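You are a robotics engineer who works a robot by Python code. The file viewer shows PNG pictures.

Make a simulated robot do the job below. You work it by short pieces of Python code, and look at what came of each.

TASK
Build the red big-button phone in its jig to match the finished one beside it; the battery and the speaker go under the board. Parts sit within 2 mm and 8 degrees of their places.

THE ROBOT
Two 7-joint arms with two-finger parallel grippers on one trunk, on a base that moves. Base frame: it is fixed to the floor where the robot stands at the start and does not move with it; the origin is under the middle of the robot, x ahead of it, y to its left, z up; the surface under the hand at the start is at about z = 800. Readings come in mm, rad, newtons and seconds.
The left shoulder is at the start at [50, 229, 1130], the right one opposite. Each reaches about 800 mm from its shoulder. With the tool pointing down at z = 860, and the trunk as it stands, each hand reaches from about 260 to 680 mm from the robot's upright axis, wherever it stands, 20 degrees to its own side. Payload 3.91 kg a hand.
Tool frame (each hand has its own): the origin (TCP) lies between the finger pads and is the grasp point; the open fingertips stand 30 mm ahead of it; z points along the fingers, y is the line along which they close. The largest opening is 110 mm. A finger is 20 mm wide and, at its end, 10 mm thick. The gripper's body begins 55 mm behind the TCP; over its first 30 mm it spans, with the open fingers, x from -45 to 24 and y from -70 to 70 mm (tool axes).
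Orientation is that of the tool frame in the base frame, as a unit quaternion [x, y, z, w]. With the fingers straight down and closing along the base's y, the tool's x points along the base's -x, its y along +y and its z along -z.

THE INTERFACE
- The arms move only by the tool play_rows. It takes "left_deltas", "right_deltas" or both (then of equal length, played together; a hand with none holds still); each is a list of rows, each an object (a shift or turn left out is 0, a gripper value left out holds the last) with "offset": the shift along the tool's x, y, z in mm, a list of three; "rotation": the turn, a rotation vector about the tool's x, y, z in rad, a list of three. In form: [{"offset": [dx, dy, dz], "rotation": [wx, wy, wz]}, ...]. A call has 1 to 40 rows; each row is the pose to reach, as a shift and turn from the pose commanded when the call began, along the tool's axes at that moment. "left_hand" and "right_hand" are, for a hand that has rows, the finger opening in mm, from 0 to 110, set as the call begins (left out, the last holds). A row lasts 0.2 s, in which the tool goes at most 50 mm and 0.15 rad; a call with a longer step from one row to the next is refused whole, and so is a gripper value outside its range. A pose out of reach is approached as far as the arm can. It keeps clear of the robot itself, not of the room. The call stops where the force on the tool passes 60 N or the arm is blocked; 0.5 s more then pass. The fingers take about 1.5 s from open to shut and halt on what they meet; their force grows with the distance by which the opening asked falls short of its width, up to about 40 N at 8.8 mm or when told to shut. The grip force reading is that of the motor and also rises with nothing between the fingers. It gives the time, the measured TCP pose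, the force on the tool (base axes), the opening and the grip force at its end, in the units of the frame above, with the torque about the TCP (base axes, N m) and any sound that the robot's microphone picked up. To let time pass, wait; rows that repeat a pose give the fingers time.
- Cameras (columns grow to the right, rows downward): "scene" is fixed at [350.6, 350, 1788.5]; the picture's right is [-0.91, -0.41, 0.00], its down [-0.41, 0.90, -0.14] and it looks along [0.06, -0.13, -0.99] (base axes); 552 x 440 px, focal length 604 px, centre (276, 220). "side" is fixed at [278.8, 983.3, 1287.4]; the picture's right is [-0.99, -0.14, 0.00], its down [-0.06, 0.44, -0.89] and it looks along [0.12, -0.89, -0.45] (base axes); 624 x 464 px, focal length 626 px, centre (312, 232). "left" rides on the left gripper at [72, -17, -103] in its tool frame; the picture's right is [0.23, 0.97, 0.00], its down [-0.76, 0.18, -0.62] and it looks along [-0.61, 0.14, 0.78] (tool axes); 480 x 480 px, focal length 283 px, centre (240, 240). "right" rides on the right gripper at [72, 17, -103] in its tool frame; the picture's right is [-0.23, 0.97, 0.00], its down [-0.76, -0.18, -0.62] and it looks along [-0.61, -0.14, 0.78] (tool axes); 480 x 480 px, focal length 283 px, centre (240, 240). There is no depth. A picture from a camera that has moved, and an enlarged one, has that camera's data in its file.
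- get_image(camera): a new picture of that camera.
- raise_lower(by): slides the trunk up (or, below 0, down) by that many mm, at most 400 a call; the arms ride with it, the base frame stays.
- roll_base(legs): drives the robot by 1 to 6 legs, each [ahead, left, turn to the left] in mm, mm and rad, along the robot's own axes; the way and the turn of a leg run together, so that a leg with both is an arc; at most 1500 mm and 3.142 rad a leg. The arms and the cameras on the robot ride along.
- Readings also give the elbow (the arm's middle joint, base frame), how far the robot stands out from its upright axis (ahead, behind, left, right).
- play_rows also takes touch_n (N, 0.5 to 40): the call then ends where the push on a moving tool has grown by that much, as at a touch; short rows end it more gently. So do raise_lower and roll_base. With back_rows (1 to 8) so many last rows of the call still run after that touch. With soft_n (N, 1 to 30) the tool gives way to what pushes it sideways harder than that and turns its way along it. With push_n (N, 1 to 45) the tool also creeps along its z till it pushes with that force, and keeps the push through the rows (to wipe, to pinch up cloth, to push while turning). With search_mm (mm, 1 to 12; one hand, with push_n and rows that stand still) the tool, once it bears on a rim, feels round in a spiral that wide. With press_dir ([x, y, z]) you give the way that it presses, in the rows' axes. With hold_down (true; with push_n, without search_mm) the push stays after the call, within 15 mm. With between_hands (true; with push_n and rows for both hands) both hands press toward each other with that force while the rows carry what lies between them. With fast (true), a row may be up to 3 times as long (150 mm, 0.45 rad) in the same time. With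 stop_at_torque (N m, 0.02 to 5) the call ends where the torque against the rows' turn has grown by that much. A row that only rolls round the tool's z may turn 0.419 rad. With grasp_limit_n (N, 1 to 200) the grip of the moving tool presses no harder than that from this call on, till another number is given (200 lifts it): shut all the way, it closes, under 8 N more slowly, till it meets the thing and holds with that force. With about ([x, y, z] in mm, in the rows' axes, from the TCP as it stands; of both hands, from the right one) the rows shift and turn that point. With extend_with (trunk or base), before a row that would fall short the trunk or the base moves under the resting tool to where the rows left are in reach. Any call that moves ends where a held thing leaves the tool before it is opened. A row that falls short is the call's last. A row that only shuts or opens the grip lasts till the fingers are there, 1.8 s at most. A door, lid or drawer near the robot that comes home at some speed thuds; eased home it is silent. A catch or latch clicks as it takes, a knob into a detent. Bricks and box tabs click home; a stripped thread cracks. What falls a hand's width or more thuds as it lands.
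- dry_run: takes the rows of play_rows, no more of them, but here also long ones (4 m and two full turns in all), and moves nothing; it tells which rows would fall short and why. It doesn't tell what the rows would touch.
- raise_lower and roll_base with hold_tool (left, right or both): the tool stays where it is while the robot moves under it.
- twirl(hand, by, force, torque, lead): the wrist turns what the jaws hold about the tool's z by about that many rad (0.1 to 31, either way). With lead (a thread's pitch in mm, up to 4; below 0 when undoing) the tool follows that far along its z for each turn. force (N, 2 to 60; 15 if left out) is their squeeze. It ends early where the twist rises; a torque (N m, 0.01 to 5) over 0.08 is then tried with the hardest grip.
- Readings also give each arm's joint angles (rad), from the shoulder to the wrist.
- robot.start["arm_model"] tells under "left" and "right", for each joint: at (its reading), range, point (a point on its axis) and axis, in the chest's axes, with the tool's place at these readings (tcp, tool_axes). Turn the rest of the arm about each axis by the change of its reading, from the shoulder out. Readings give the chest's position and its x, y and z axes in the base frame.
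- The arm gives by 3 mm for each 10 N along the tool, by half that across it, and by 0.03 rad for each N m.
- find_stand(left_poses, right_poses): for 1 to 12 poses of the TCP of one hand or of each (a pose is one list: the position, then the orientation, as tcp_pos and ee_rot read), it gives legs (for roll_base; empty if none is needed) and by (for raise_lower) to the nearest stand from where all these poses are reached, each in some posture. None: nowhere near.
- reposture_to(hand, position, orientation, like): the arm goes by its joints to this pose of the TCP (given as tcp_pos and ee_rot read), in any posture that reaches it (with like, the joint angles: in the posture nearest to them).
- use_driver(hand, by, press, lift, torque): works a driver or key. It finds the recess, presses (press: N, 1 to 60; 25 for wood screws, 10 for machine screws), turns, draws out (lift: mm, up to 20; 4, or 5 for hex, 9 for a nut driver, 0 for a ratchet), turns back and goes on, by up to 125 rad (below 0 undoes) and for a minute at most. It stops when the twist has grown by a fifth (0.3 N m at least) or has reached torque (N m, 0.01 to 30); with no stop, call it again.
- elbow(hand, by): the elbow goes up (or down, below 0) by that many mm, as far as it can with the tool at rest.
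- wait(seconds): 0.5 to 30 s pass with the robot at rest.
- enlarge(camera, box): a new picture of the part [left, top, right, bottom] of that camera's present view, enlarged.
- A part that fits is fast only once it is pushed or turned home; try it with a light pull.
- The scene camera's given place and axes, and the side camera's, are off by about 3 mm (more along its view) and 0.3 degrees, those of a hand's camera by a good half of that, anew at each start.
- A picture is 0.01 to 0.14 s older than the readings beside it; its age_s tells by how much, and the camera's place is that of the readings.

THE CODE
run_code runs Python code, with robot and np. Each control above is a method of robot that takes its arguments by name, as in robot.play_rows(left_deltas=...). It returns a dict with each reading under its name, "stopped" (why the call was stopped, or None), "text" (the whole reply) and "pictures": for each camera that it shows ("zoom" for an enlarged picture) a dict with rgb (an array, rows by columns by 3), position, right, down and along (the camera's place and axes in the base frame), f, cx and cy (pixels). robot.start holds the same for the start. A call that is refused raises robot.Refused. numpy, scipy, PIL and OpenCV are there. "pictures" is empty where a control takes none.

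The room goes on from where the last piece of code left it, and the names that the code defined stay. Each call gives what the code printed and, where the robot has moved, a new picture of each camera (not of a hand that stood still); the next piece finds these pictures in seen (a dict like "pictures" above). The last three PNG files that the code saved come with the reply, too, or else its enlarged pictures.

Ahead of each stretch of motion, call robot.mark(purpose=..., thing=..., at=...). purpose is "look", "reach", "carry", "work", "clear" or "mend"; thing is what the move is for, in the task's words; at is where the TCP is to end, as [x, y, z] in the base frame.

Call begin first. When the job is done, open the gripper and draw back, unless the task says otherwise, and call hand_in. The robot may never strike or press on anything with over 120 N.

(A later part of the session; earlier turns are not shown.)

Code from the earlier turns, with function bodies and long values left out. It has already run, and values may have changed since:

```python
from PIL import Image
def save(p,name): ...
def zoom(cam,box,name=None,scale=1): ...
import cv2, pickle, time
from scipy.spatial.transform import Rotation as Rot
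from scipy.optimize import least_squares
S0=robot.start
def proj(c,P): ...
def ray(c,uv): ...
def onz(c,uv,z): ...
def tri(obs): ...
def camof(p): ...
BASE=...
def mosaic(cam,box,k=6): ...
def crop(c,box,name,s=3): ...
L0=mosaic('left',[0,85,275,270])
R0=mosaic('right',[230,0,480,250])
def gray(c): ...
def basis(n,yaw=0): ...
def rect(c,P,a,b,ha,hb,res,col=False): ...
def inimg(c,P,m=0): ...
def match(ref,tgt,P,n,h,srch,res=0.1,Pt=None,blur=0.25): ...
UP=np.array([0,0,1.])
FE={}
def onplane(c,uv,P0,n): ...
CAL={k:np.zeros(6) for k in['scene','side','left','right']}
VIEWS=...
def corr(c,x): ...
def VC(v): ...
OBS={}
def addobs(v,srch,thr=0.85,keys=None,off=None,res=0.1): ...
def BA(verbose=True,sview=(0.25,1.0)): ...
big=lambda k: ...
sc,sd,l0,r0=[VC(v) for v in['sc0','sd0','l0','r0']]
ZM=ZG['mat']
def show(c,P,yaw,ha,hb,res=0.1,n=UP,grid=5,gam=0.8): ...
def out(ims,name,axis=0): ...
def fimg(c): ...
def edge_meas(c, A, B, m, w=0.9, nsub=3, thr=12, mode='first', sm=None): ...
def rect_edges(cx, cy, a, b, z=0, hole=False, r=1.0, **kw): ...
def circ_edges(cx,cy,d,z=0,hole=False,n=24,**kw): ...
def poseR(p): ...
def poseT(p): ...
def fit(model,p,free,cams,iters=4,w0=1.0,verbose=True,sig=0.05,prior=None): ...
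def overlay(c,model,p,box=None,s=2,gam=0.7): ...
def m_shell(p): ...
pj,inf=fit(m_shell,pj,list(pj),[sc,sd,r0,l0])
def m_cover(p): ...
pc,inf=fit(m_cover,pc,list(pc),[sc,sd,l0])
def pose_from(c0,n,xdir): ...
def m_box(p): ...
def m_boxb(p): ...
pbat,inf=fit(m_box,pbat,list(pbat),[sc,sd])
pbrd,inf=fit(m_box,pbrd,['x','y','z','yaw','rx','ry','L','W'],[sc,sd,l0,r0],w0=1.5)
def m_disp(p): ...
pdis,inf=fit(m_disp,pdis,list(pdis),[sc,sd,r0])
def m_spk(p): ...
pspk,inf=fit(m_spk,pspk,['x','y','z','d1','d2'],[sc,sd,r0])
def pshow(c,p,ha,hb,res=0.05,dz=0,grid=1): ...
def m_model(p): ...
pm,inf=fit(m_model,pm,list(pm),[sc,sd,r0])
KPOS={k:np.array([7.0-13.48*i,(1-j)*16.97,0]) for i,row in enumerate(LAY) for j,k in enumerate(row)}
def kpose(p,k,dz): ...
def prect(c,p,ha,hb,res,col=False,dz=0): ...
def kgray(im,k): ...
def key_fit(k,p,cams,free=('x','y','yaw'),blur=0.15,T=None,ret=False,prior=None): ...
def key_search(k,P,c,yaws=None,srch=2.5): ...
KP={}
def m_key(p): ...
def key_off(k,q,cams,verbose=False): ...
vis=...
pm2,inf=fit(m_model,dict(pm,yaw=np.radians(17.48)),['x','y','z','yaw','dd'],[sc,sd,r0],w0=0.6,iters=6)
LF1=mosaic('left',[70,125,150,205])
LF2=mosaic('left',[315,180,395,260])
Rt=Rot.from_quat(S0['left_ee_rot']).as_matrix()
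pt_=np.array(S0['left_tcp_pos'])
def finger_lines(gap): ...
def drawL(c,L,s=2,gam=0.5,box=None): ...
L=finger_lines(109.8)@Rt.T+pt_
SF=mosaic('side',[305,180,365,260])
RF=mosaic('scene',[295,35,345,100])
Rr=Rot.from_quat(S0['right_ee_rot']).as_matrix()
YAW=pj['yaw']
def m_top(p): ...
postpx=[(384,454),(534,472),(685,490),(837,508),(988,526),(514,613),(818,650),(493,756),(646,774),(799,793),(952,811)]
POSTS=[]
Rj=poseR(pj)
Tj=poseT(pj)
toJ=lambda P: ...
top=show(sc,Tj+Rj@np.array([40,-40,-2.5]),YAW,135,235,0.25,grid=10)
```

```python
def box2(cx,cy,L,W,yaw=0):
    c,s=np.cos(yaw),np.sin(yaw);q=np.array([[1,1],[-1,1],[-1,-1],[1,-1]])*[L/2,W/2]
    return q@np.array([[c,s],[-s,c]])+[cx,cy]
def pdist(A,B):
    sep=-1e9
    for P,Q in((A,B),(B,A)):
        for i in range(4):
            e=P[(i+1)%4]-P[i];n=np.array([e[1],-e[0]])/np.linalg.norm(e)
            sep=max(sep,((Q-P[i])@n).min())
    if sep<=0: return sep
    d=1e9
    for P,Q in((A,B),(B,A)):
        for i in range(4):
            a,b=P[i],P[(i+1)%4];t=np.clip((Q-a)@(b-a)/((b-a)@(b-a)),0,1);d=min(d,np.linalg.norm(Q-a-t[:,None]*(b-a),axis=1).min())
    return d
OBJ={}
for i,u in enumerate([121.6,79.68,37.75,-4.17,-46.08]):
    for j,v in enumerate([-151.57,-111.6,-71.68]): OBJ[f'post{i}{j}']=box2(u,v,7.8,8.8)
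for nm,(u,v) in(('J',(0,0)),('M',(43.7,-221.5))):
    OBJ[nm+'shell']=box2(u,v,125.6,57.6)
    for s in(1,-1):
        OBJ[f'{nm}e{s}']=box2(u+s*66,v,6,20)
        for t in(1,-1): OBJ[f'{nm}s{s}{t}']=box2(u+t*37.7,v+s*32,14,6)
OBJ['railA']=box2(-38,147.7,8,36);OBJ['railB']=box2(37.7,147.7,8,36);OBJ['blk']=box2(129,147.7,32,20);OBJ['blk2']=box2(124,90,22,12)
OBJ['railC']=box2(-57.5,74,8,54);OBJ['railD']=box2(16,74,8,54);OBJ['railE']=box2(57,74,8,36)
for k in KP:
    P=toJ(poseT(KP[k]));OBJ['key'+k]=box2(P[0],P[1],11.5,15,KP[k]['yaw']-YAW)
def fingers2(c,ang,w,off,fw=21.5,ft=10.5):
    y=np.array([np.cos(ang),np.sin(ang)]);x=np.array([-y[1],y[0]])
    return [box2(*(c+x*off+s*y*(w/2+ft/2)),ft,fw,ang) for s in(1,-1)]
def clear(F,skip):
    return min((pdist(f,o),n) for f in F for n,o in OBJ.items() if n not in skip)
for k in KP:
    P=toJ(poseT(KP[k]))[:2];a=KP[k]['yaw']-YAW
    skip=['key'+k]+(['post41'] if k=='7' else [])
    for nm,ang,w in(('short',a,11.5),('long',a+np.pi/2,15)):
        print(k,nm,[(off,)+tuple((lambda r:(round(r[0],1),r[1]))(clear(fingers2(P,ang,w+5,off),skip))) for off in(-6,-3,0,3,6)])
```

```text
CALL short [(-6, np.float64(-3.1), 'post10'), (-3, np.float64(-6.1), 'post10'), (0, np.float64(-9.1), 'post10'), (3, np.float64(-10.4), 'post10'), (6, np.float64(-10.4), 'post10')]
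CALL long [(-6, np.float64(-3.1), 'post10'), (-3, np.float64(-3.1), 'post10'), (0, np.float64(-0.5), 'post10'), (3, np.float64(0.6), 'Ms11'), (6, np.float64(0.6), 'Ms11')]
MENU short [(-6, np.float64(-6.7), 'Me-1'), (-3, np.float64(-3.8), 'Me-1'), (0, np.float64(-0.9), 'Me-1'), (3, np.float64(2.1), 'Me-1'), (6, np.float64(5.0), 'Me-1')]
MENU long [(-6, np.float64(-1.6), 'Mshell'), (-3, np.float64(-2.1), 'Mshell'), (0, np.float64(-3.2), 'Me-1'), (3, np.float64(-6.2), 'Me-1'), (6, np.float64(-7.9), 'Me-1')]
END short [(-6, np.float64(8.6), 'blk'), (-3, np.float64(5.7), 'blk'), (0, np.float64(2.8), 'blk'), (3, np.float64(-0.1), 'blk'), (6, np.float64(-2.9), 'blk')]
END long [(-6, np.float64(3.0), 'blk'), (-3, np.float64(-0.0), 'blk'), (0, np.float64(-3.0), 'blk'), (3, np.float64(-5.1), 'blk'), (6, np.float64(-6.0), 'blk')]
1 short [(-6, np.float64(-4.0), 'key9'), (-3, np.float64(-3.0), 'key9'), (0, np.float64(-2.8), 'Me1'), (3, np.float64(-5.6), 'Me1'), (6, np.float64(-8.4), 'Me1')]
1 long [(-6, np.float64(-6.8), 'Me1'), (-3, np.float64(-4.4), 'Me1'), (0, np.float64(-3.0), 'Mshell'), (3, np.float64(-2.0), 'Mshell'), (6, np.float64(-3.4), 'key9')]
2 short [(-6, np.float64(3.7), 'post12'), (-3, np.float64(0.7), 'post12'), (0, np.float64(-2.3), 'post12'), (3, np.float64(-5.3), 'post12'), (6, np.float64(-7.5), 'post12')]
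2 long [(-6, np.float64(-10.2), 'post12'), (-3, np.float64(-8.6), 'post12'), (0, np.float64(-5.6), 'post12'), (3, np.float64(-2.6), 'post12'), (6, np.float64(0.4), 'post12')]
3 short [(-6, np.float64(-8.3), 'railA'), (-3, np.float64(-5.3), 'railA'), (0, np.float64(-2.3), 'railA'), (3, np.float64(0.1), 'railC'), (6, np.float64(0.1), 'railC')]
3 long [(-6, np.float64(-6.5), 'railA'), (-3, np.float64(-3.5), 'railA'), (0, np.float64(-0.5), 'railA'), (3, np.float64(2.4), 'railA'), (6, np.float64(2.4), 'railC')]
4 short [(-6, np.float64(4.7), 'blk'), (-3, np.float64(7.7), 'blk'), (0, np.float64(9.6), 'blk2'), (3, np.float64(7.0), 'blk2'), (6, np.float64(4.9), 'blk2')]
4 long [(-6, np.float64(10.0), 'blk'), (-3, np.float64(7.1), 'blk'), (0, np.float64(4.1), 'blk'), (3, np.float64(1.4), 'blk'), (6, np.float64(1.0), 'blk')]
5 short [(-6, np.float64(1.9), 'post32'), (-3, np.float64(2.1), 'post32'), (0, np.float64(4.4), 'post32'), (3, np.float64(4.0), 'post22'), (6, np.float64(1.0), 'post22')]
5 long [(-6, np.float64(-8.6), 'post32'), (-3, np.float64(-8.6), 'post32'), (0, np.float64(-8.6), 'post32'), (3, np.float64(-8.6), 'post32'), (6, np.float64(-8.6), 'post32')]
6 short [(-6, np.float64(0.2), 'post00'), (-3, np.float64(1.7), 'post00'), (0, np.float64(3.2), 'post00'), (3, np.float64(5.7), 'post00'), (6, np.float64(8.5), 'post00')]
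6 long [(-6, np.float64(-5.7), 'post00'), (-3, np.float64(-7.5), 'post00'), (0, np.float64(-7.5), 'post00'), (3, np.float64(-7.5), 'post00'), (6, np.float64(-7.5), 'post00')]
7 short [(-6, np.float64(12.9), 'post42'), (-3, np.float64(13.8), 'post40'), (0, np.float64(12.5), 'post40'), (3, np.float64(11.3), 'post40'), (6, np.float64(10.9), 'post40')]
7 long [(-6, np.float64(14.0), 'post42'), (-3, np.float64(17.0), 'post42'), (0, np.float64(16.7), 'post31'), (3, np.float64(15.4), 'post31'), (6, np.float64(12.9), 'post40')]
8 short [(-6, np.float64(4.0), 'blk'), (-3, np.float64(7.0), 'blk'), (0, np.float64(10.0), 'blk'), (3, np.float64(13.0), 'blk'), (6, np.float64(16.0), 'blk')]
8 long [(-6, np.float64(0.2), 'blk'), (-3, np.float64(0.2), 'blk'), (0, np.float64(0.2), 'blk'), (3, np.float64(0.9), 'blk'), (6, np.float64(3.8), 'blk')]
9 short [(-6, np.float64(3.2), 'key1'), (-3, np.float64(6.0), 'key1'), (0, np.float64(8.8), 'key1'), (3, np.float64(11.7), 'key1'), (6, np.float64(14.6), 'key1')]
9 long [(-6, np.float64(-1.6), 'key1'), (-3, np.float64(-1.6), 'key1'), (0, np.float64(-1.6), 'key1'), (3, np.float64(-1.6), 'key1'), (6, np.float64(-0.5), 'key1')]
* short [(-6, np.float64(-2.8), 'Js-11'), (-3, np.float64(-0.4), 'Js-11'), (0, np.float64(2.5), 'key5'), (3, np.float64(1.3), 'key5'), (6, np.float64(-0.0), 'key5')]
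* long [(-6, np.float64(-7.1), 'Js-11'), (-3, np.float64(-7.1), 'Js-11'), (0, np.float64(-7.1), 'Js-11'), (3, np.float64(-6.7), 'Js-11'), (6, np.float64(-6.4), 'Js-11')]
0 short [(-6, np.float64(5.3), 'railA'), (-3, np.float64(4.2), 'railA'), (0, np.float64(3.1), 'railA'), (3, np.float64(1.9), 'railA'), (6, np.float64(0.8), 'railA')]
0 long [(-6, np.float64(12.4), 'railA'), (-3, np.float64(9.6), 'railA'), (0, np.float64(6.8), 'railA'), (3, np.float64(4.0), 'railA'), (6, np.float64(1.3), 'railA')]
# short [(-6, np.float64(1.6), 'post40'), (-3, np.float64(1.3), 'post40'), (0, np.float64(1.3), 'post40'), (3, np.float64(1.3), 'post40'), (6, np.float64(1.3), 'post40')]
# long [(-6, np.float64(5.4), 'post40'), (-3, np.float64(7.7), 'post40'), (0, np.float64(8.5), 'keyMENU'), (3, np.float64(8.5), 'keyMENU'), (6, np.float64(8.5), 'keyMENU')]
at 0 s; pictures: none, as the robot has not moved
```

```python
R00=np.diag([-1.,1,-1])
def RZ(a): return Rot.from_euler('z',a).as_matrix()
def toolR(phi,n=UP):
    n=np.asarray(n,float)/np.linalg.norm(n);ax=np.cross(UP,n);s=np.linalg.norm(ax)
    Rt=Rot.from_rotvec(ax/s*np.arcsin(s)).as_matrix() if s>1e-9 else np.eye(3)
    return Rt@RZ(phi)@R00
rr=np.array([0.2282,0.9736,0]);aa=np.array([-0.6076,0.1424,0.7814]);rr/=np.linalg.norm(rr);aa-=rr*(aa@rr);aa/=np.linalg.norm(aa)
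RCT=np.array([rr,np.cross(aa,rr),aa]);PCT=np.array([72,-16.9,-103.])
def tool_of(c):
    R=c['R'].T@RCT;return c['C']-R@PCT,R
lf1,lf2,sf=corr(LF1,CAL['left']+VIEWS['l0']['d']),corr(LF2,CAL['left']+VIEWS['l0']['d']),corr(SF,CAL['side'])
p0,R0_=tool_of(lf1);print(p0,R0_)
def tl(c,uv,s=2): return ((np.array(uv,float)+0.5)/s-0.5)
# picked points on finger edges (2x crops)
obs=[(lf1,(728,300),'tipx',-1),(lf1,(730,660),'tipx',-1),(lf1,(640,240),'tipy',-1),(lf1,(710,256),'tipy',-1),(lf1,(700,745),'far',-1),(lf1,(570,950),'far',-1),
 (lf2,(1322-960,185),'tipx',1),(lf2,(1160-960,490),'tipx',1),(lf2,(1350-960,165),'tipy',1),(lf2,(1400-960,175),'tipy',1),(lf2,(1170-960,560),'far',1),(lf2,(1335-960,945),'far',1),
 (sf,(480,208),'tipx',-1),(sf,(545,211),'tipx',-1),(sf,(562,170),'near',-1),(sf,(566,50),'near',-1)]
def fres(x):
    o=[]
    for c,uv,kind,s in obs:
        d=ray(c,tl(c,uv))@R0_;C=(c['C']-p0)@R0_-x[:3];y=s*x[3]
        A,t={'tipx':((0,y,30),(1,0,0)),'tipy':((x[4],0,30),(0,1,0)),'far':((-x[4],y,0),(0,0,1)),'near':((x[4],y,0),(0,0,1))}[kind]
        n=np.cross(t,d);o.append((np.array(A)-C)@n/np.linalg.norm(n))
    return np.array(o)
s=least_squares(fres,[0,0,0,55,10]);print(s.x,s.fun)
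def dry(poses,turn):
    p=np.array(S0['left_tcp_pos']);R=Rot.from_quat(S0['left_ee_rot']).as_matrix()
    rows=[]
    for P,Rg in poses:
        P=RZ(-turn)@P;Rg=RZ(-turn)@Rg
        rows.append(dict(offset=list(R.T@(P-p)),rotation=list(Rot.from_matrix(R.T@Rg).as_rotvec())))
    return robot.dry_run(left_deltas=rows)['text']
D=np.radians;turn=D(-22)
nbat=poseR(pbat)[:,2];nbrd=poseR(pbrd)[:,2]
tc=lambda q,n=UP:poseT(q)+27*n
print(dry([(tc(pspk),toolR(D(-22))),(tc(pj),toolR(D(0))),(tc(pbat,nbat),toolR(pbat['yaw']-np.pi/2,nbat)),(tc(pj),toolR(D(-72.5))),(tc(pbrd,nbrd),toolR(pbrd['yaw'],nbrd)),(tc(pj),toolR(YAW)),(tc(KP['9']),toolR(D(-33))),(tc(pj),toolR(D(30))),(tc(pj),toolR(D(107.5)))],turn))
```

```text
[ 330.08  437.   1057.81] [[-1. -0.  0.]
 [-0.  1.  0.]
 [-0.  0. -1.]]
[ 2.51 -0.55 -0.09 55.71  9.78] [-0.07 -0.09  0.12  0.14  0.05  0.12 -0.04 -0.05 -0.06 -0.1   0.1   0.01  0.06 -0.01 -0.06 -0.03]
every row is in reach
at 0 s; pictures: scene, side
```

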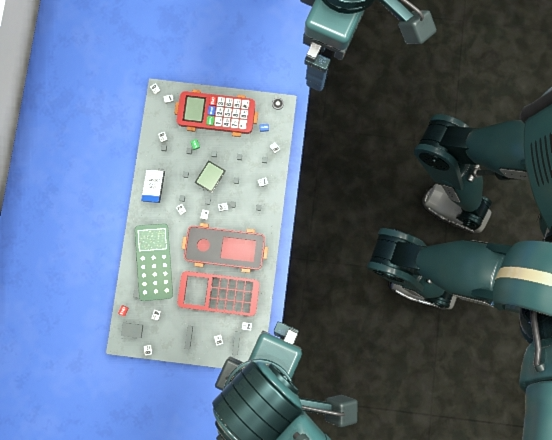

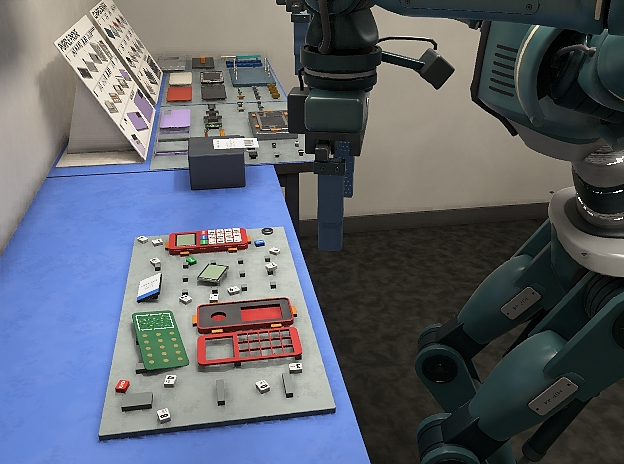

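```python
PCT=np.array([72,-16.9,-103.])-s.x[:3];print(PCT)
WOFF=np.array([-0.9,1.4,2.1])
def mark(purpose,thing,P): robot.mark(purpose=purpose,thing=thing,at=[round(float(v),1) for v in np.asarray(P)-WOFF])
mark('reach','speaker',poseT(pspk)+[0,0,27])
r=robot.roll_base(legs=[[0,0,float(turn)]]);print(r['text']);LAST=r
```

```text
[  69.49  -16.35 -102.91]
clock: 1.4
left_tcp_pos: [466.6, 282.5, 1056.1]
left_ee_rot: [0.187, 0.982, 0.002, 0.0]
left_force: [0.2, -0.6, -1.2]
left_torque: [0.02, -0.02, -0.02]
left_finger_gap: 109.8
left_gripper_force: 0.1
left_joint angles: [0.265, 1.943, -0.127, 1.991, 1.958, -1.562, 0.346]
left_elbow: [228.4, 466.9, 1244.2]
right_tcp_pos: [398.1, -126.0, 1118.9]
right_ee_rot: [0.189, 0.982, 0.001, 0.0]
right_force: [-0.2, -0.3, 0.9]
right_torque: [0.0, 0.01, -0.01]
right_finger_gap: 109.9
right_gripper_force: 0.0
right_joint angles: [1.761, 0.103, -1.23, 1.457, -1.412, 1.943, -1.724]
right_elbow: [240.3, -357.1, 1193.7]
trunk travel left (down, up): [-350.0, 153.0]
robot x, y, heading: [2.0, -1.4, -0.377]
stands out: [461.0, 295.0, 586.0, 306.0]
chest position: [-0.8, -0.5, 1130.1]
chest axes: [[0.9294, -0.3691, -0.0003], [0.3691, 0.9294, 0.0006], [0.0001, -0.0007, 1.0]]
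at 1 s; pictures: scene, right, left, side
```

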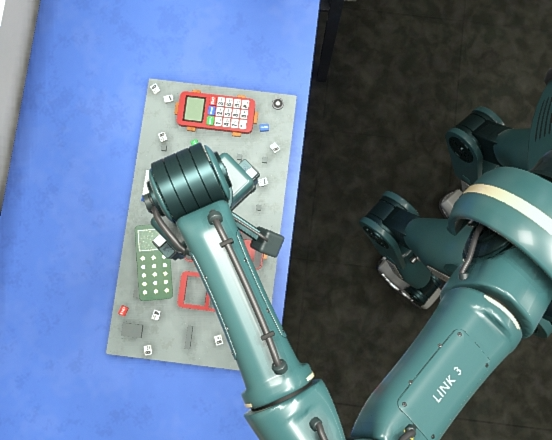

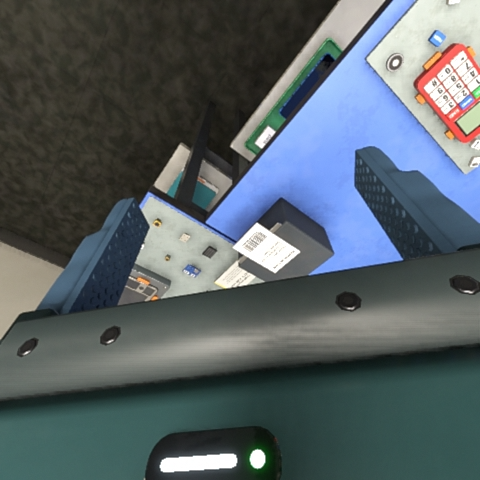

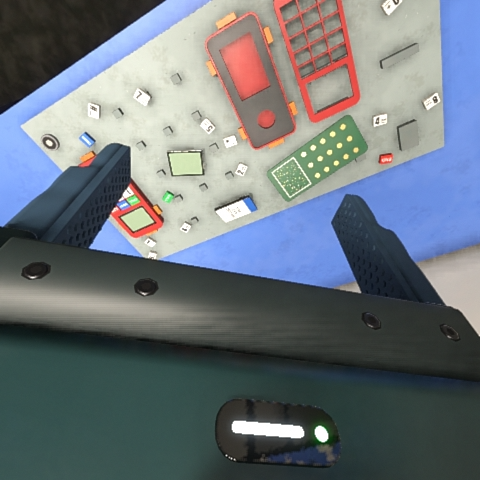

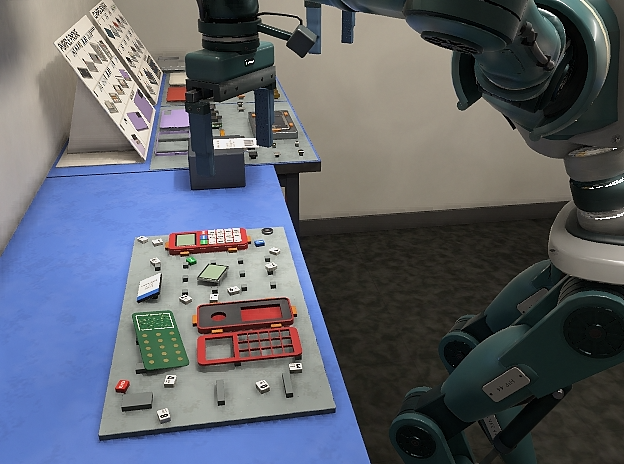

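```python
REF=VC('sc0')
def hull_mask(c,pts,mask):
    q=(pts-c['C'])@c['R'][2];uv=proj(c,pts[q>5])
    cv2.fillConvexPoly(mask,cv2.convexHull(np.clip(uv,-1e4,1e4).astype(np.int32)),0)
def boxpts(x,y,z): return np.array([[a,b,d] for a in x for b in y for d in z],float)
def set_mask(c,gap,held=None):
    H,W=c['img'].shape[:2];m=np.ones((H,W),np.uint8);p,R=tool_of(c)
    for s in(1,-1):
        hull_mask(c,boxpts((-11.3,11.8),(s*(gap/2-0.4),s*(gap/2+13)),(0,31))@R.T+p,m)
        hull_mask(c,boxpts((-12.5,12.5),(s*(gap/2-0.4),s*(gap/2+21)),(-55,12))@R.T+p,m)
    k=c['f']/282.7
    P=np.array([[0,218],[480,300],[480,480],[0,480]],float);P=(P-240)*k+[c['cx'],c['cy']]
    cv2.fillConvexPoly(m,P.astype(np.int32),0)
    c['mask0']=m.copy()
    if held is not None: hull_mask(c,held@R.T+p,m)
    c['mask']=m;return c
STATIC={'shell':(m_shell,pj),'cover':(m_cover,pc)}
for i,q in enumerate(POSTS): STATIC[f'post{i}']=(m_top,dict(q,L=7.69,W=8.68))
HIDE={}   # name -> world points of things that hide the static edges
def register(c,srch=2.0,verbose=True,use=None,fe=True,sp=(1.0,3.0)):
    c0=c;d=np.zeros(6);PO=[]
    if fe:
        for k,f in FE.items():
            if f.get('gone') or not inimg(c,f['P'],15): continue
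            if f['grp']=='mat' and not f.get('good'): continue
            a,b,n=basis(f['n']);h=f['h']
            uv=proj(c,np.array([f['P']+a*i*h+b*j*h for i in(-1,0,1) for j in(-1,0,1)]));H,W=c['mask'].shape
            if uv.min()<0 or uv[:,0].max()>=W-1 or uv[:,1].max()>=H-1 or not c['mask'][uv[:,1].astype(int),uv[:,0].astype(int)].all(): continue
            uv,scr,s=match(f.get('ref',REF),c,f['P'],f['n'],f['h'],srch)
            if scr>0.88: PO.append((k,f['P'],uv))
    PW=np.array([o[1] for o in PO]).reshape(-1,3);UV=np.array([o[2] for o in PO]).reshape(-1,2)
    EA=np.zeros((0,3));EB=EA.copy();EU=np.zeros((0,2));EN=[]
    def res(x,raw=False):
        cc=dict(C=c0['C']+x[:3]@c0['R'],R=Rot.from_rotvec(x[3:]*1e-3).as_matrix()@c0['R'],f=c0['f'],cx=c0['cx'],cy=c0['cy'])
        e1=((proj(cc,PW)-UV)*((PW-cc['C'])@cc['R'][2]/cc['f'])[:,None]).ravel()
        n=np.cross(EB-EA,ray(cc,EU));n/=np.linalg.norm(n,axis=1,keepdims=True);e2=((EA-cc['C'])*n).sum(1)
        if raw: return e1,e2
        rb=lambda r:np.sign(r)*np.sqrt(FS*FS*np.log1p((r/FS)**2))/0.04
        return np.concatenate([rb(e1),rb(e2),x/np.repeat(sp,3)])
    if len(PO)>=3:
        for FS in(0.5,0.08): d=least_squares(res,d).x
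    for it,w in enumerate([0.5,0.45] if len(PO)>=3 else [1.0,0.7,0.45,0.45]):
        cc=corr(c0,d);ea=[];eb=[];eu=[];EN=[]
        for nm,(model,p) in STATIC.items():
            if use is not None and nm not in use: continue
            R=poseR(p);T=poseT(p)
            for A,B,m,kw in model(p):
                A=R@A+T;B=R@B+T
                if ((A-cc['C'])@cc['R'][2])<20 or ((B-cc['C'])@cc['R'][2])<20: continue
                kw=dict(kw,w=w);kw.pop('only',None)
                for P,g,s in edge_meas(cc,A,B,R@m,**kw): ea.append(A);eb.append(B);eu.append(proj(cc,P));EN.append(nm)
        EA,EB,EU=np.array(ea).reshape(-1,3),np.array(eb).reshape(-1,3),np.array(eu).reshape(-1,2)
        for FS in((0.3,0.06) if it==0 else (0.06,)): sol=least_squares(res,d);d=sol.x
    e1,e2=res(d,True);cc=corr(c0,d);cc['d']=d
    cov=np.linalg.inv(sol.jac.T@sol.jac);pt0,_=tool_of(cc);tip=lambda c_:(lambda p,R:p+30*R[:,2])(*tool_of(c_))
    Jt=np.array([(tip(corr(c0,d+e*1e-3))-tip(cc))/1e-3 for e in np.eye(6)]).T
    cc['sd']=np.sqrt(np.diag(Jt@cov@Jt.T));cc['PO']=[(o[0],np.linalg.norm(e)) for o,e in zip(PO,e1.reshape(-1,2))];cc['EN']=np.array(EN);cc['e2']=e2
    if verbose: print('reg: pts',len(PO),'inl',int((np.linalg.norm(e1.reshape(-1,2),axis=1)<0.1).sum()),'edges',len(e2),'inl',int((abs(e2)<0.08).sum()),'d',d,'tip sd',cc['sd'].round(3))
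    return cc
for k,f in FE.items():
    if f['grp']=='mat': f['good']=any((v,k) in OBS for v in('sd0','l0','r0'))
def look(k=3,held=None,verbose=True,**kw):
    global CAM,TP,TR
    raw=mosaic('left',[0,0,480,300],k)
    c=set_mask(corr(raw,CAL['left']),LAST['left_finger_gap'],held)
    CAM=register(c,verbose=verbose,**kw);CAM['raw']=raw
    TP,TR=tool_of(CAM)
    if verbose: print('tool W',TP,'phi %.2f'%phi_of(TR),'z axis',(TR[:,2]*1000).round(1),'reading diff',TP-LAST['left_tcp_pos'])
    return CAM
def phi_of(R): 
    q=pose_from(np.zeros(3),-R[:,2],-R[:,0]);return np.degrees(q['yaw'])
t=time.time();c=look(6);print(time.time()-t)
V1=c
im=c['img'].copy();im[c['mask']==0]//=2;Image.fromarray(im).resize((1440,900)).save('a.png')
print([(k,round(e,2)) for k,e in c['PO']])
```

```text
reg: pts 63 inl 63 edges 251 inl 196 d [-0.42 -0.11 -2.   -0.1  -0.84 -0.75] tip sd [0.03 0.02 0.01]
tool W [ 464.73  283.81 1058.12] phi -21.65 z axis [    3.6     4.3 -1000. ] reading diff [-1.87  1.31  2.02]
58.58106327056885
[('k6', np.float64(0.01)), ('kCALL', np.float64(0.02)), ('kMENU', np.float64(0.02)), ('k#', np.float64(0.02)), ('k7', np.float64(0.03)), ('k2', np.float64(0.01)), ('k*', np.float64(0.02)), ('k5', np.float64(0.0)), ('kEND', np.float64(0.02)), ('k4', np.float64(0.03)), ('k8', np.float64(0.02)), ('mCALL', np.float64(0.0)), ('spk', np.float64(0.05)), ('pad00', np.float64(0.01)), ('pad01', np.float64(0.02)), ('pad02', np.float64(0.03)), ('pad10', np.float64(0.02)), ('pad11', np.float64(0.03)), ('pad12', np.float64(0.02)), ('pad20', np.float64(0.02)), ('pad21', np.float64(0.02)), ('pad22', np.float64(0.0)), ('pad30', np.float64(0.05)), ('pad31', np.float64(0.02)), ('pad32', np.float64(0.04)), ('pad40', np.float64(0.01)), ('pad41', np.float64(0.03)), ('pad42', np.float64(0.02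)), ('bc0', np.float64(0.03)), ('bc1', np.float64(0.01)), ('bc2', np.float64(0.02)), ('bc3', np.float64(0.01)), ('bt0', np.float64(0.02)), ('bt1', np.float64(0.0)), ('bt2', np.float64(0.01)), ('d1', np.float64(0.02)), ('d3', np.float64(0.04)), ('d8', np.float64(0.03)), ('d15', np.float64(0.05)), ('d16', np.float64(0.03)), ('d18', np.float64(0.02)), ('d20', np.float64(0.01)), ('d26', np.float64(0.02)), ('d29', np.float64(0.08)), ('d41', np.float64(0.04)), ('d44', np.float64(0.01)), ('d45', np.float64(0.01)), ('d46', np.float64(0.08)), ('d47', np.float64(0.05)), ('d48', np.float64(0.02)), ('d49', np.float64(0.07)), ('d52', np.float64(0.05)), ('d53', np.float64(0.01)), ('d54', np.float64(0.02)), ('d55', np.float64(0.02)), ('d56', np.float64(0.05)), ('d58', np.float64(0.03)), ('d59', np.float64(0.03)), ('d75', np.float64(0.03)), ('d77', np.float64(0.01)), ('d78', np.float64(0.01)), ('d80', np.float64(0.03)), ('d83', np.float64(0.04))]
at 1 s; pictures: a.png
```

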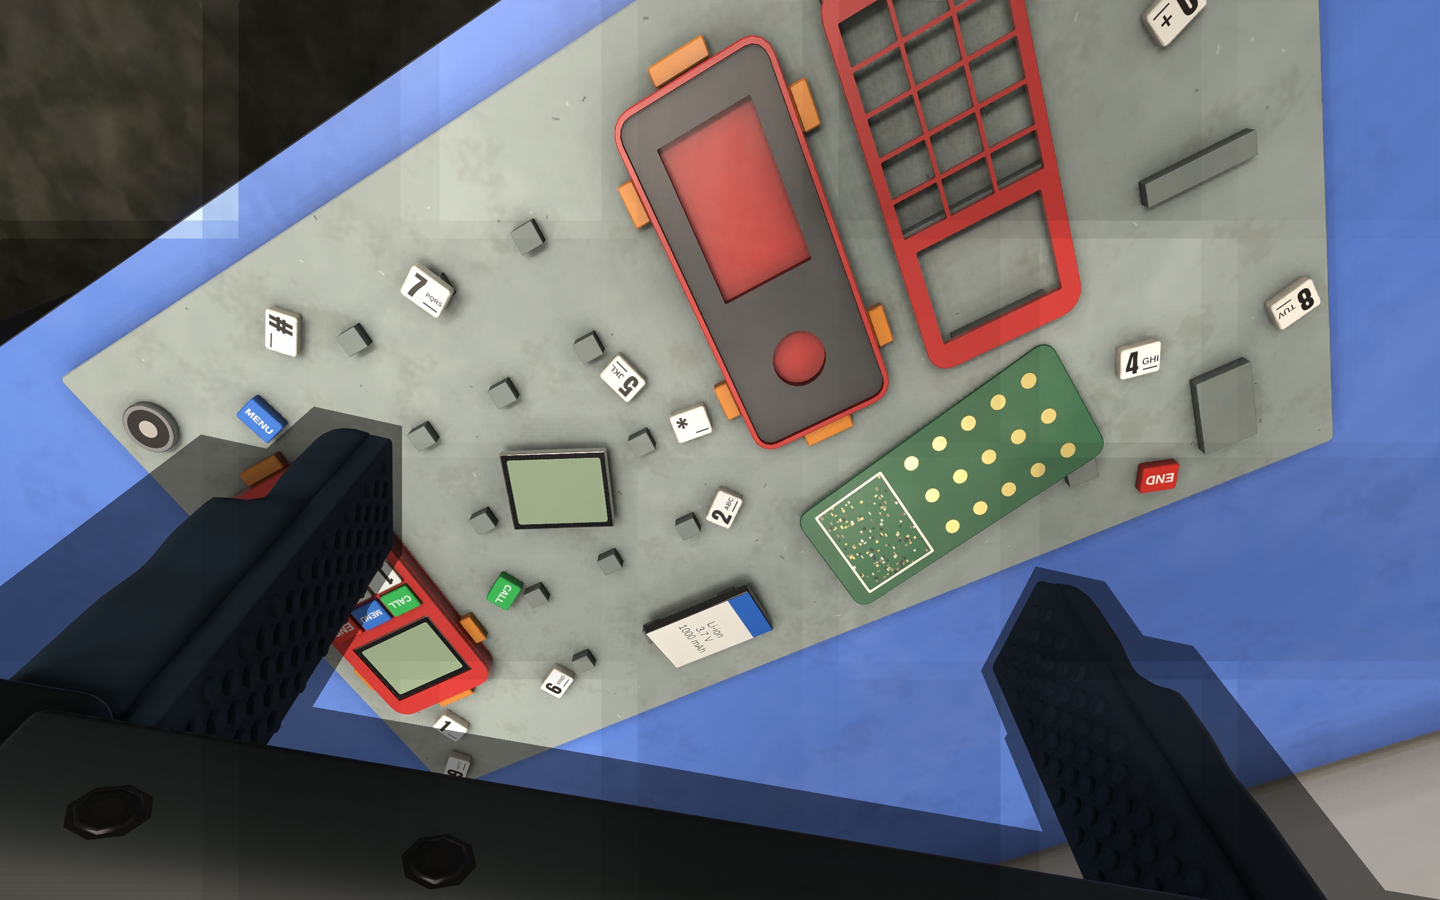

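```python
LOG=[]
def play(poses,gap=None,quiet=False,**kw):
    global TP,TR,LAST
    rows=[dict(offset=[float(v) for v in TR.T@(p-TP)],rotation=[float(v) for v in Rot.from_matrix(TR.T@R).as_rotvec()]) for p,R in poses]
    if gap is not None: kw['left_hand']=float(gap)
    r=robot.play_rows(left_deltas=rows,**kw);LAST=r
    LOG.append(dict(frm=(TP.copy(),TR.copy()),to=poses[-1],n=len(rows),r={k:v for k,v in r.items() if k!='pictures'},cam=camof(r['pictures']['left']) if 'left' in r['pictures'] else None))
    TP,TR=np.array(poses[-1][0],float),np.array(poses[-1][1])
    extra=[l for l in r['text'].split('\n') if not any(l.startswith(s) for s in('clock','left_','right_','trunk','robot x','stands out','chest','at '))]
    if not quiet: print('rows',len(rows),'t',r['clock'],'stopped',r['stopped'],'tcp',r['left_tcp_pos'],'F',r['left_force'],'gap',r['left_finger_gap'],'grip',r['left_gripper_force'],'q',np.array(r['left_joint angles']),extra)
    return r
def yawtilt(R):
    q=pose_from(np.zeros(3),-R[:,2],-R[:,0]);return q['yaw'],np.array([q['rx'],q['ry'],0])
def path(P1,R1,s0=0,h0=0,h1=0,s1=0,vmax=42,wmax=0.135,vs=10,d0=UP,d1=UP,frm=None,spin=None):
    P0,Ra=(TP,TR) if frm is None else frm
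    y0,t0=yawtilt(Ra);y1,t1=yawtilt(R1);dy=y1-y0
    if spin is not None: dy=(dy+np.pi)%(2*np.pi)-np.pi+2*np.pi*spin
    A=P0+d0*s0;B=P1+d1*s1;pp=[];fr=[];v=[]
    if s0>0:
        for t in np.linspace(0,1,30)[:-1]: pp.append(P0+(A-P0)*t);fr.append(0);v.append(vs)
    for t in np.linspace(0,1,300):
        pp.append((1-t)**3*A+3*t*(1-t)**2*(A+d0*h0)+3*t*t*(1-t)*(B+d1*h1)+t**3*B);fr.append(3*t*t-2*t**3);v.append(vmax)
    if s1>0:
        for t in np.linspace(0,1,30)[1:]: pp.append(B+(P1-B)*t);fr.append(1);v.append(vs)
    pp=np.array(pp);fr=np.array(fr);v=np.array(v);ang=np.hypot(dy,np.linalg.norm(t1-t0))
    ds=np.maximum(np.linalg.norm(np.diff(pp,axis=0),axis=1)/v[1:],np.diff(fr)*ang/wmax)+1e-9;S=np.concatenate([[0],np.cumsum(ds)])
    N=int(np.ceil(S[-1]+2.0));w=np.minimum(1,np.minimum(np.arange(1,N+1)/2.5,(np.arange(N,0,-1)-0.4)/3.0));u=np.cumsum(w)/w.sum()*S[-1]
    while S[-1]/w.sum()>1.03:
        N+=1;w=np.minimum(1,np.minimum(np.arange(1,N+1)/2.5,(np.arange(N,0,-1)-0.4)/3.0));u=np.cumsum(w)/w.sum()*S[-1]
    o=[]
    for s in u:
        f=np.interp(s,S,fr);p=np.array([np.interp(s,S,pp[:,i]) for i in range(3)])
        o.append((p,Rot.from_rotvec(t0+(t1-t0)*f).as_matrix()@RZ(y0+dy*f)@R00))
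    o[-1]=(np.array(P1,float),R1);return o
def line(P1,R1,n,hold=0,frm=None):
    P0,Ra=(TP,TR) if frm is None else frm
    rv=Rot.from_matrix(Ra.T@R1).as_rotvec();o=[]
    for i in range(1,n+1):
        t=i/n;f=3*t*t-2*t**3 if n>2 else t
        o.append((P0+(P1-P0)*f,Ra@Rot.from_rotvec(rv*f).as_matrix()))
    return o+[o[-1]]*hold
def drypath(poses):
    rows=[dict(offset=[float(v) for v in TR.T@(p-TP)],rotation=[float(v) for v in Rot.from_matrix(TR.T@R).as_rotvec()]) for p,R in poses]
    return robot.dry_run(left_deltas=rows)['text'].split('\nat ')[0]
Rg=toolR(D(-21.65));Pg=np.array([pspk['x'],pspk['y'],ZM+30+12])
ps=path(Pg,Rg,h1=60)
print(len(ps),drypath(ps))
mark('reach','speaker',Pg-[0,0,10])
play(ps,gap=28)
look();
```

```text
10 every row is in reach
rows 10 t 3.7 stopped None tcp [484.8, 44.0, 850.1] F [-0.6, -0.6, 0.8] gap 28.2 grip 0.1 q [-1.1   2.53  0.61  1.87  1.83 -0.85  0.97] ["left joints allow a turn about the tool's z of: [4.014, -1.92]"]
reg: pts 10 inl 10 edges 32 inl 14 d [-1.11  0.41 -2.34 -0.81 -1.08 -1.3 ] tip sd [0.04 0.03 0.08]
tool W [482.84  45.34 851.87] phi -21.58 z axis [   -0.3     0.6 -1000. ] reading diff [-1.96  1.34  1.77]
at 4 s; pictures: scene, left, side, 116_zoom.png, 117_zoom.png, 118_zoom.png
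```

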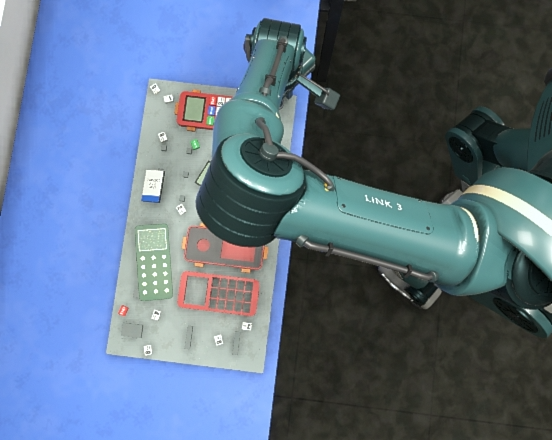

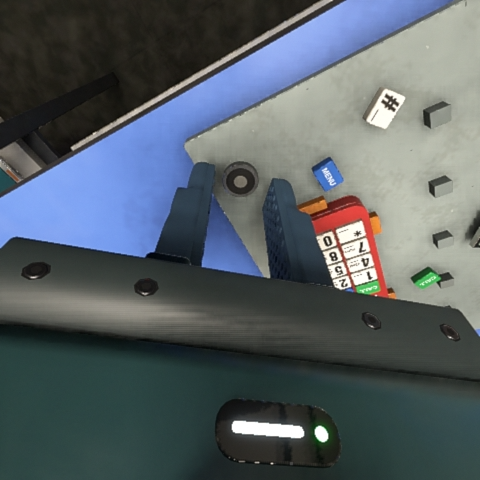

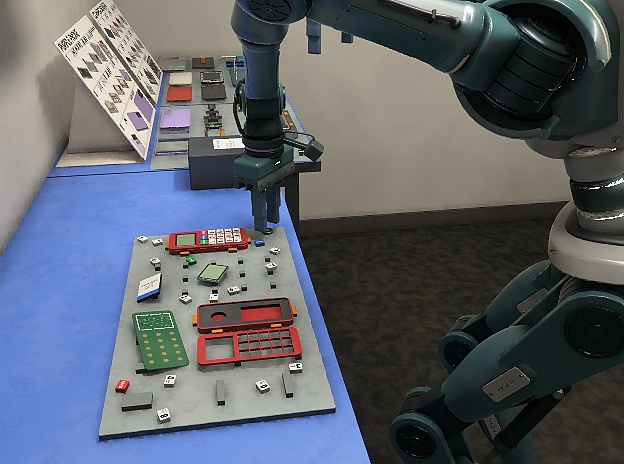

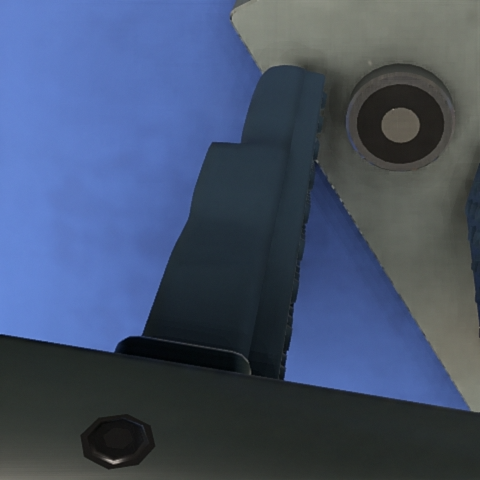

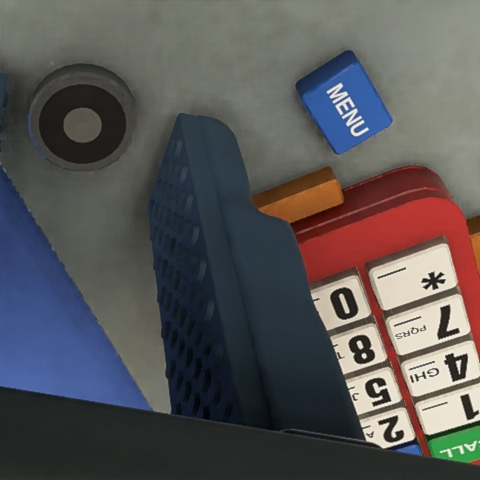

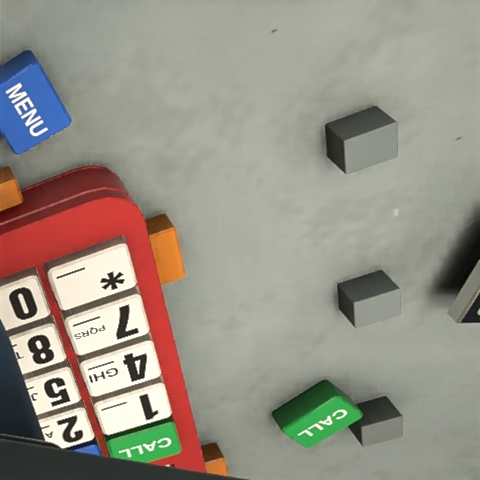

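```python
def zcam(P,k=6,c=None):
    c=CAM if c is None else c
    raw=c['raw'];uv=(proj(c,P)-[c['cx'],c['cy']])*282.7/c['f']+240;h=240/k
    l=int(round(min(max(uv[0]-h,0),480-2*h)));t=int(round(min(max(uv[1]-h,0),480-2*h)))
    p=robot.enlarge(camera='left',box=[l,t,l+int(2*h),t+int(2*h)])['pictures']['zoom'];z=camof(p)
    z['C']=c['C'];z['R']=c['R'];return z
def fcam(cam,P,k=6):
    W,H,f0,cx0,cy0=BASE[cam];c=VC('sc0' if cam=='scene' else 'sd0')
    uv=(proj(c,P)-[c['cx'],c['cy']])*f0/c['f']+[cx0,cy0];w,h=int(W/k),int(H/k)
    l=int(round(min(max(uv[0]-w/2,0),W-w)));t=int(round(min(max(uv[1]-h/2,0),H-h)))
    z=camof(robot.enlarge(camera=cam,box=[l,t,l+w,t+h])['pictures']['zoom']);z['C']=c['C'];z['R']=c['R'];return z
tipW=TP+30*TR[:,2]
zs=fcam('side',tipW);zl=zcam(tipW,5)
L=finger_lines(28.2+1.4)@TR.T+TP
a=drawL(zs,L,4,box=[200,130,440,310]);b=drawL(zl,L,2)
out([a,b[120:840]],'a.png',1)
```

```text
at 4 s; pictures: a.png
```

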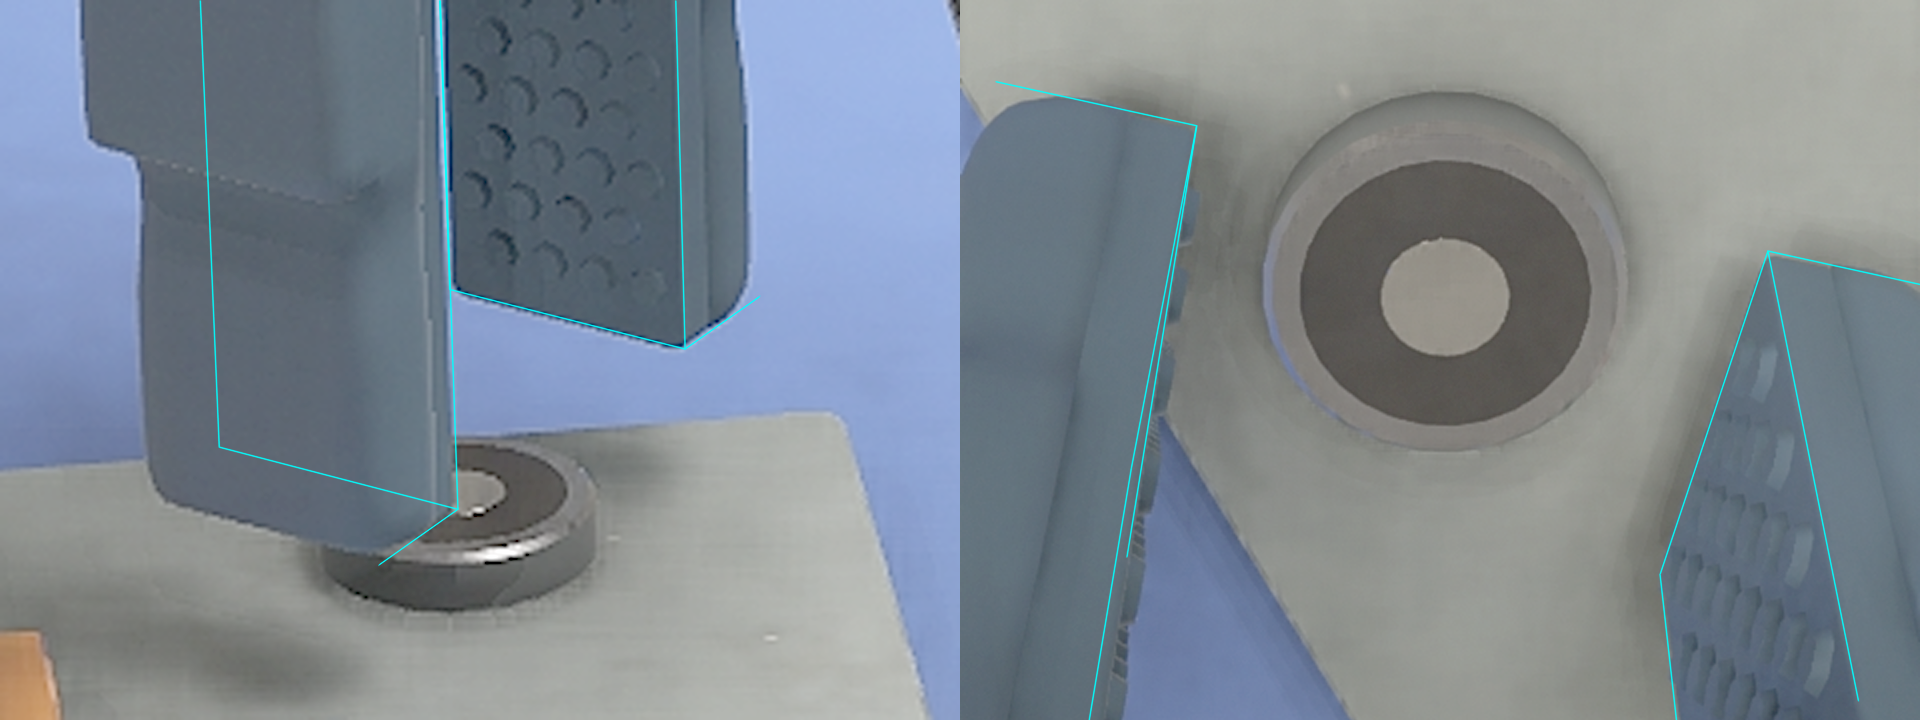

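```python
Pg=np.array([pspk['x'],pspk['y'],ZM+30+1.7])
play(line(Pg,Rg,3))
play([(TP,TR)]*3,gap=17,grasp_limit_n=8)
HELD=boxpts((-11,11),(-11,11),(26,32.5))
FE['spk']['gone']=True
look(held=HELD)
zl=zcam(TP+30*TR[:,2],6)
q,inf=fit(m_spk,pspk,['x','y','z'],[zl]);print('in tool',TR.T@(poseT(q)-TP))
q,inf=fit(m_spk,pspk,['x','y'],[zl]);print('in tool',TR.T@(poseT(q)-TP))
out(drawL(zl,finger_lines(LAST['left_finger_gap']+1.4)@TR.T+TP,1.5),'a.png')
```

```text
rows 3 t 4.5 stopped None tcp [483.8, 43.7, 839.2] F [0.2, -0.1, -0.7] gap 28.2 grip 0.0 q [-1.12  2.54  0.61  1.86  1.81 -0.83  0.98] ["left joints allow a turn about the tool's z of: [4.014, -1.92]"]
rows 3 t 6.1 stopped None tcp [483.9, 43.7, 839.2] F [0.8, -0.8, 0.0] gap 18.8 grip 8.4 q [-1.12  2.54  0.61  1.86  1.81 -0.83  0.98] ["left joints allow a turn about the tool's z of: [4.014, -1.92]"]
reg: pts 7 inl 6 edges 27 inl 13 d [-0.82 -1.09 -1.34 -0.2  -2.55 -1.25] tip sd [0.04 0.04 0.09]
tool W [482.71  45.74 841.09] phi -21.53 z axis [    0.2     1.3 -1000. ] reading diff [-1.19  2.04  1.89]
{'x': 482.87, 'y': 45.59, 'z': 814.81, 'yaw': 0.0, 'd1': 7.01, 'd2': 15.83} n 36 inl 36 med 0.013 [(36, 36)]
in tool [-0.21 -0.11 26.28]
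{'x': 483.07, 'y': 45.56, 'z': 814.45, 'yaw': 0.0, 'd1': 7.01, 'd2': 15.83} n 36 inl 36 med 0.023 [(36, 36)]
in tool [-0.41 -0.07 26.64]
at 6 s; pictures: scene, left, side, a.png
```

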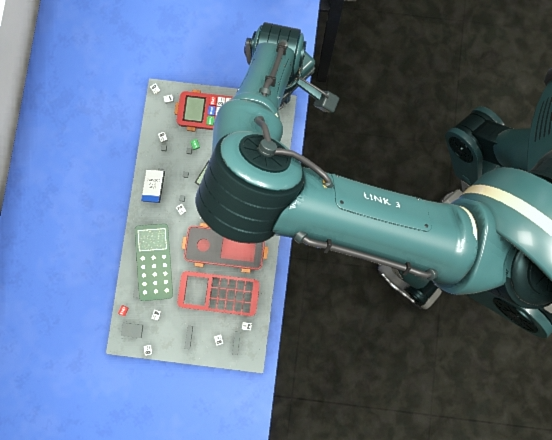

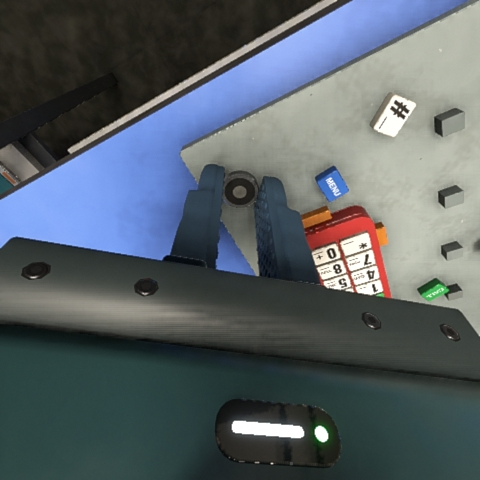

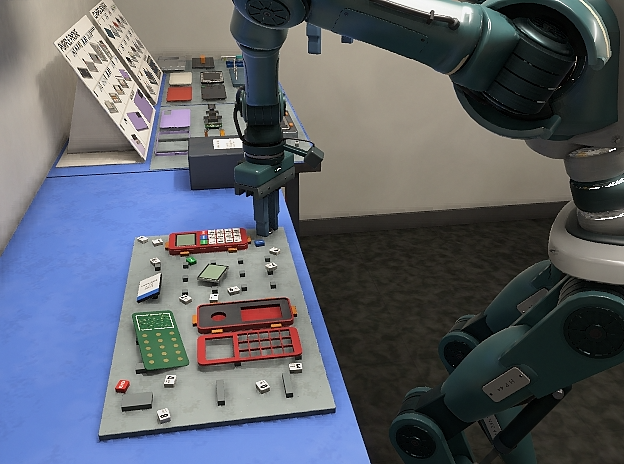

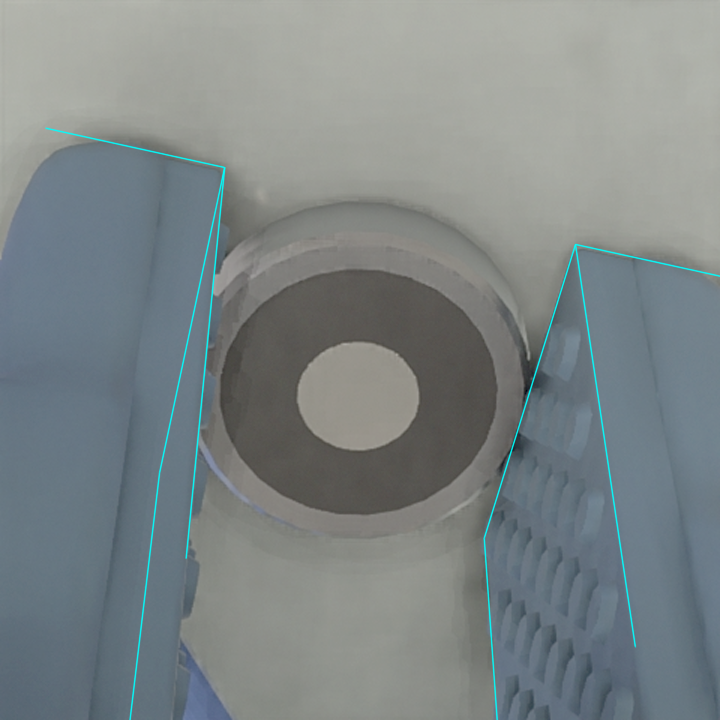

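```python
inT=np.array([-0.35,-0.08,26.55])
ZD=pj['z']+pj['dz']
tgt=Tj+Rj@np.array([pj['sx'],0,0]);tgt[2]=ZD+4.8+3.2
Pg=tgt-Rg@inT
mark('carry','speaker',Pg-[0,0,5])
play(path(Pg,Rg,s0=10,h0=40,h1=35,s1=6))
look(held=HELD)
zl=zcam(TP+30*TR[:,2],6);zs=fcam('side',tgt)
q0=dict(pspk,**dict(zip('xyz',TP+TR@inT)))
q,inf=fit(m_spk,q0,['x','y','z'],[zl]);print('in tool',TR.T@(poseT(q)-TP),toJ(poseT(q)))
q,inf=fit(m_spk,q0,['x','y'],[zl]);print('in tool',TR.T@(poseT(q)-TP),toJ(poseT(q)))
def m_spk2(p): return m_spk(p)+circ_edges(0,0,20,-4.5)+circ_edges(0,0,20,-0.8)
out([overlay(zs,m_spk2,q,box=[232,152,392,312],s=4.5),overlay(zl,m_spk2,q,box=[0,0,480,480],s=1.5)],'a.png',1)
```

```text
rows 11 t 8.9 stopped None tcp [495.8, 309.4, 847.8] F [-0.1, -0.2, -0.1] gap 18.8 grip 9.1 q [-0.37  1.5   0.12  1.87  1.44 -1.35  0.3 ] ["left joints allow a turn about the tool's z of: [3.142, -2.967]"]
reg: pts 17 inl 17 edges 101 inl 89 d [-0.28  0.54 -1.76  1.31 -0.78  0.9 ] tip sd [0.01 0.01 0.01]
tool W [494.34 311.21 849.9 ] phi -21.62 z axis [    0.8    -1.6 -1000. ] reading diff [-1.46  1.81  2.1 ]
{'x': 494.51, 'y': 310.99, 'z': 823.66, 'yaw': 0.0, 'd1': 7.01, 'd2': 15.83} n 36 inl 35 med 0.017 [(36, 35)]
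in tool [-0.21 -0.11 26.25] [34.75 -0.62  5.07]
{'x': 494.69, 'y': 310.96, 'z': 823.35, 'yaw': 0.0, 'd1': 7.01, 'd2': 15.83} n 36 inl 35 med 0.023 [(36, 35)]
in tool [-0.38 -0.08 26.55] [34.91 -0.71  4.76]
at 9 s; pictures: scene, left, side, a.png
```

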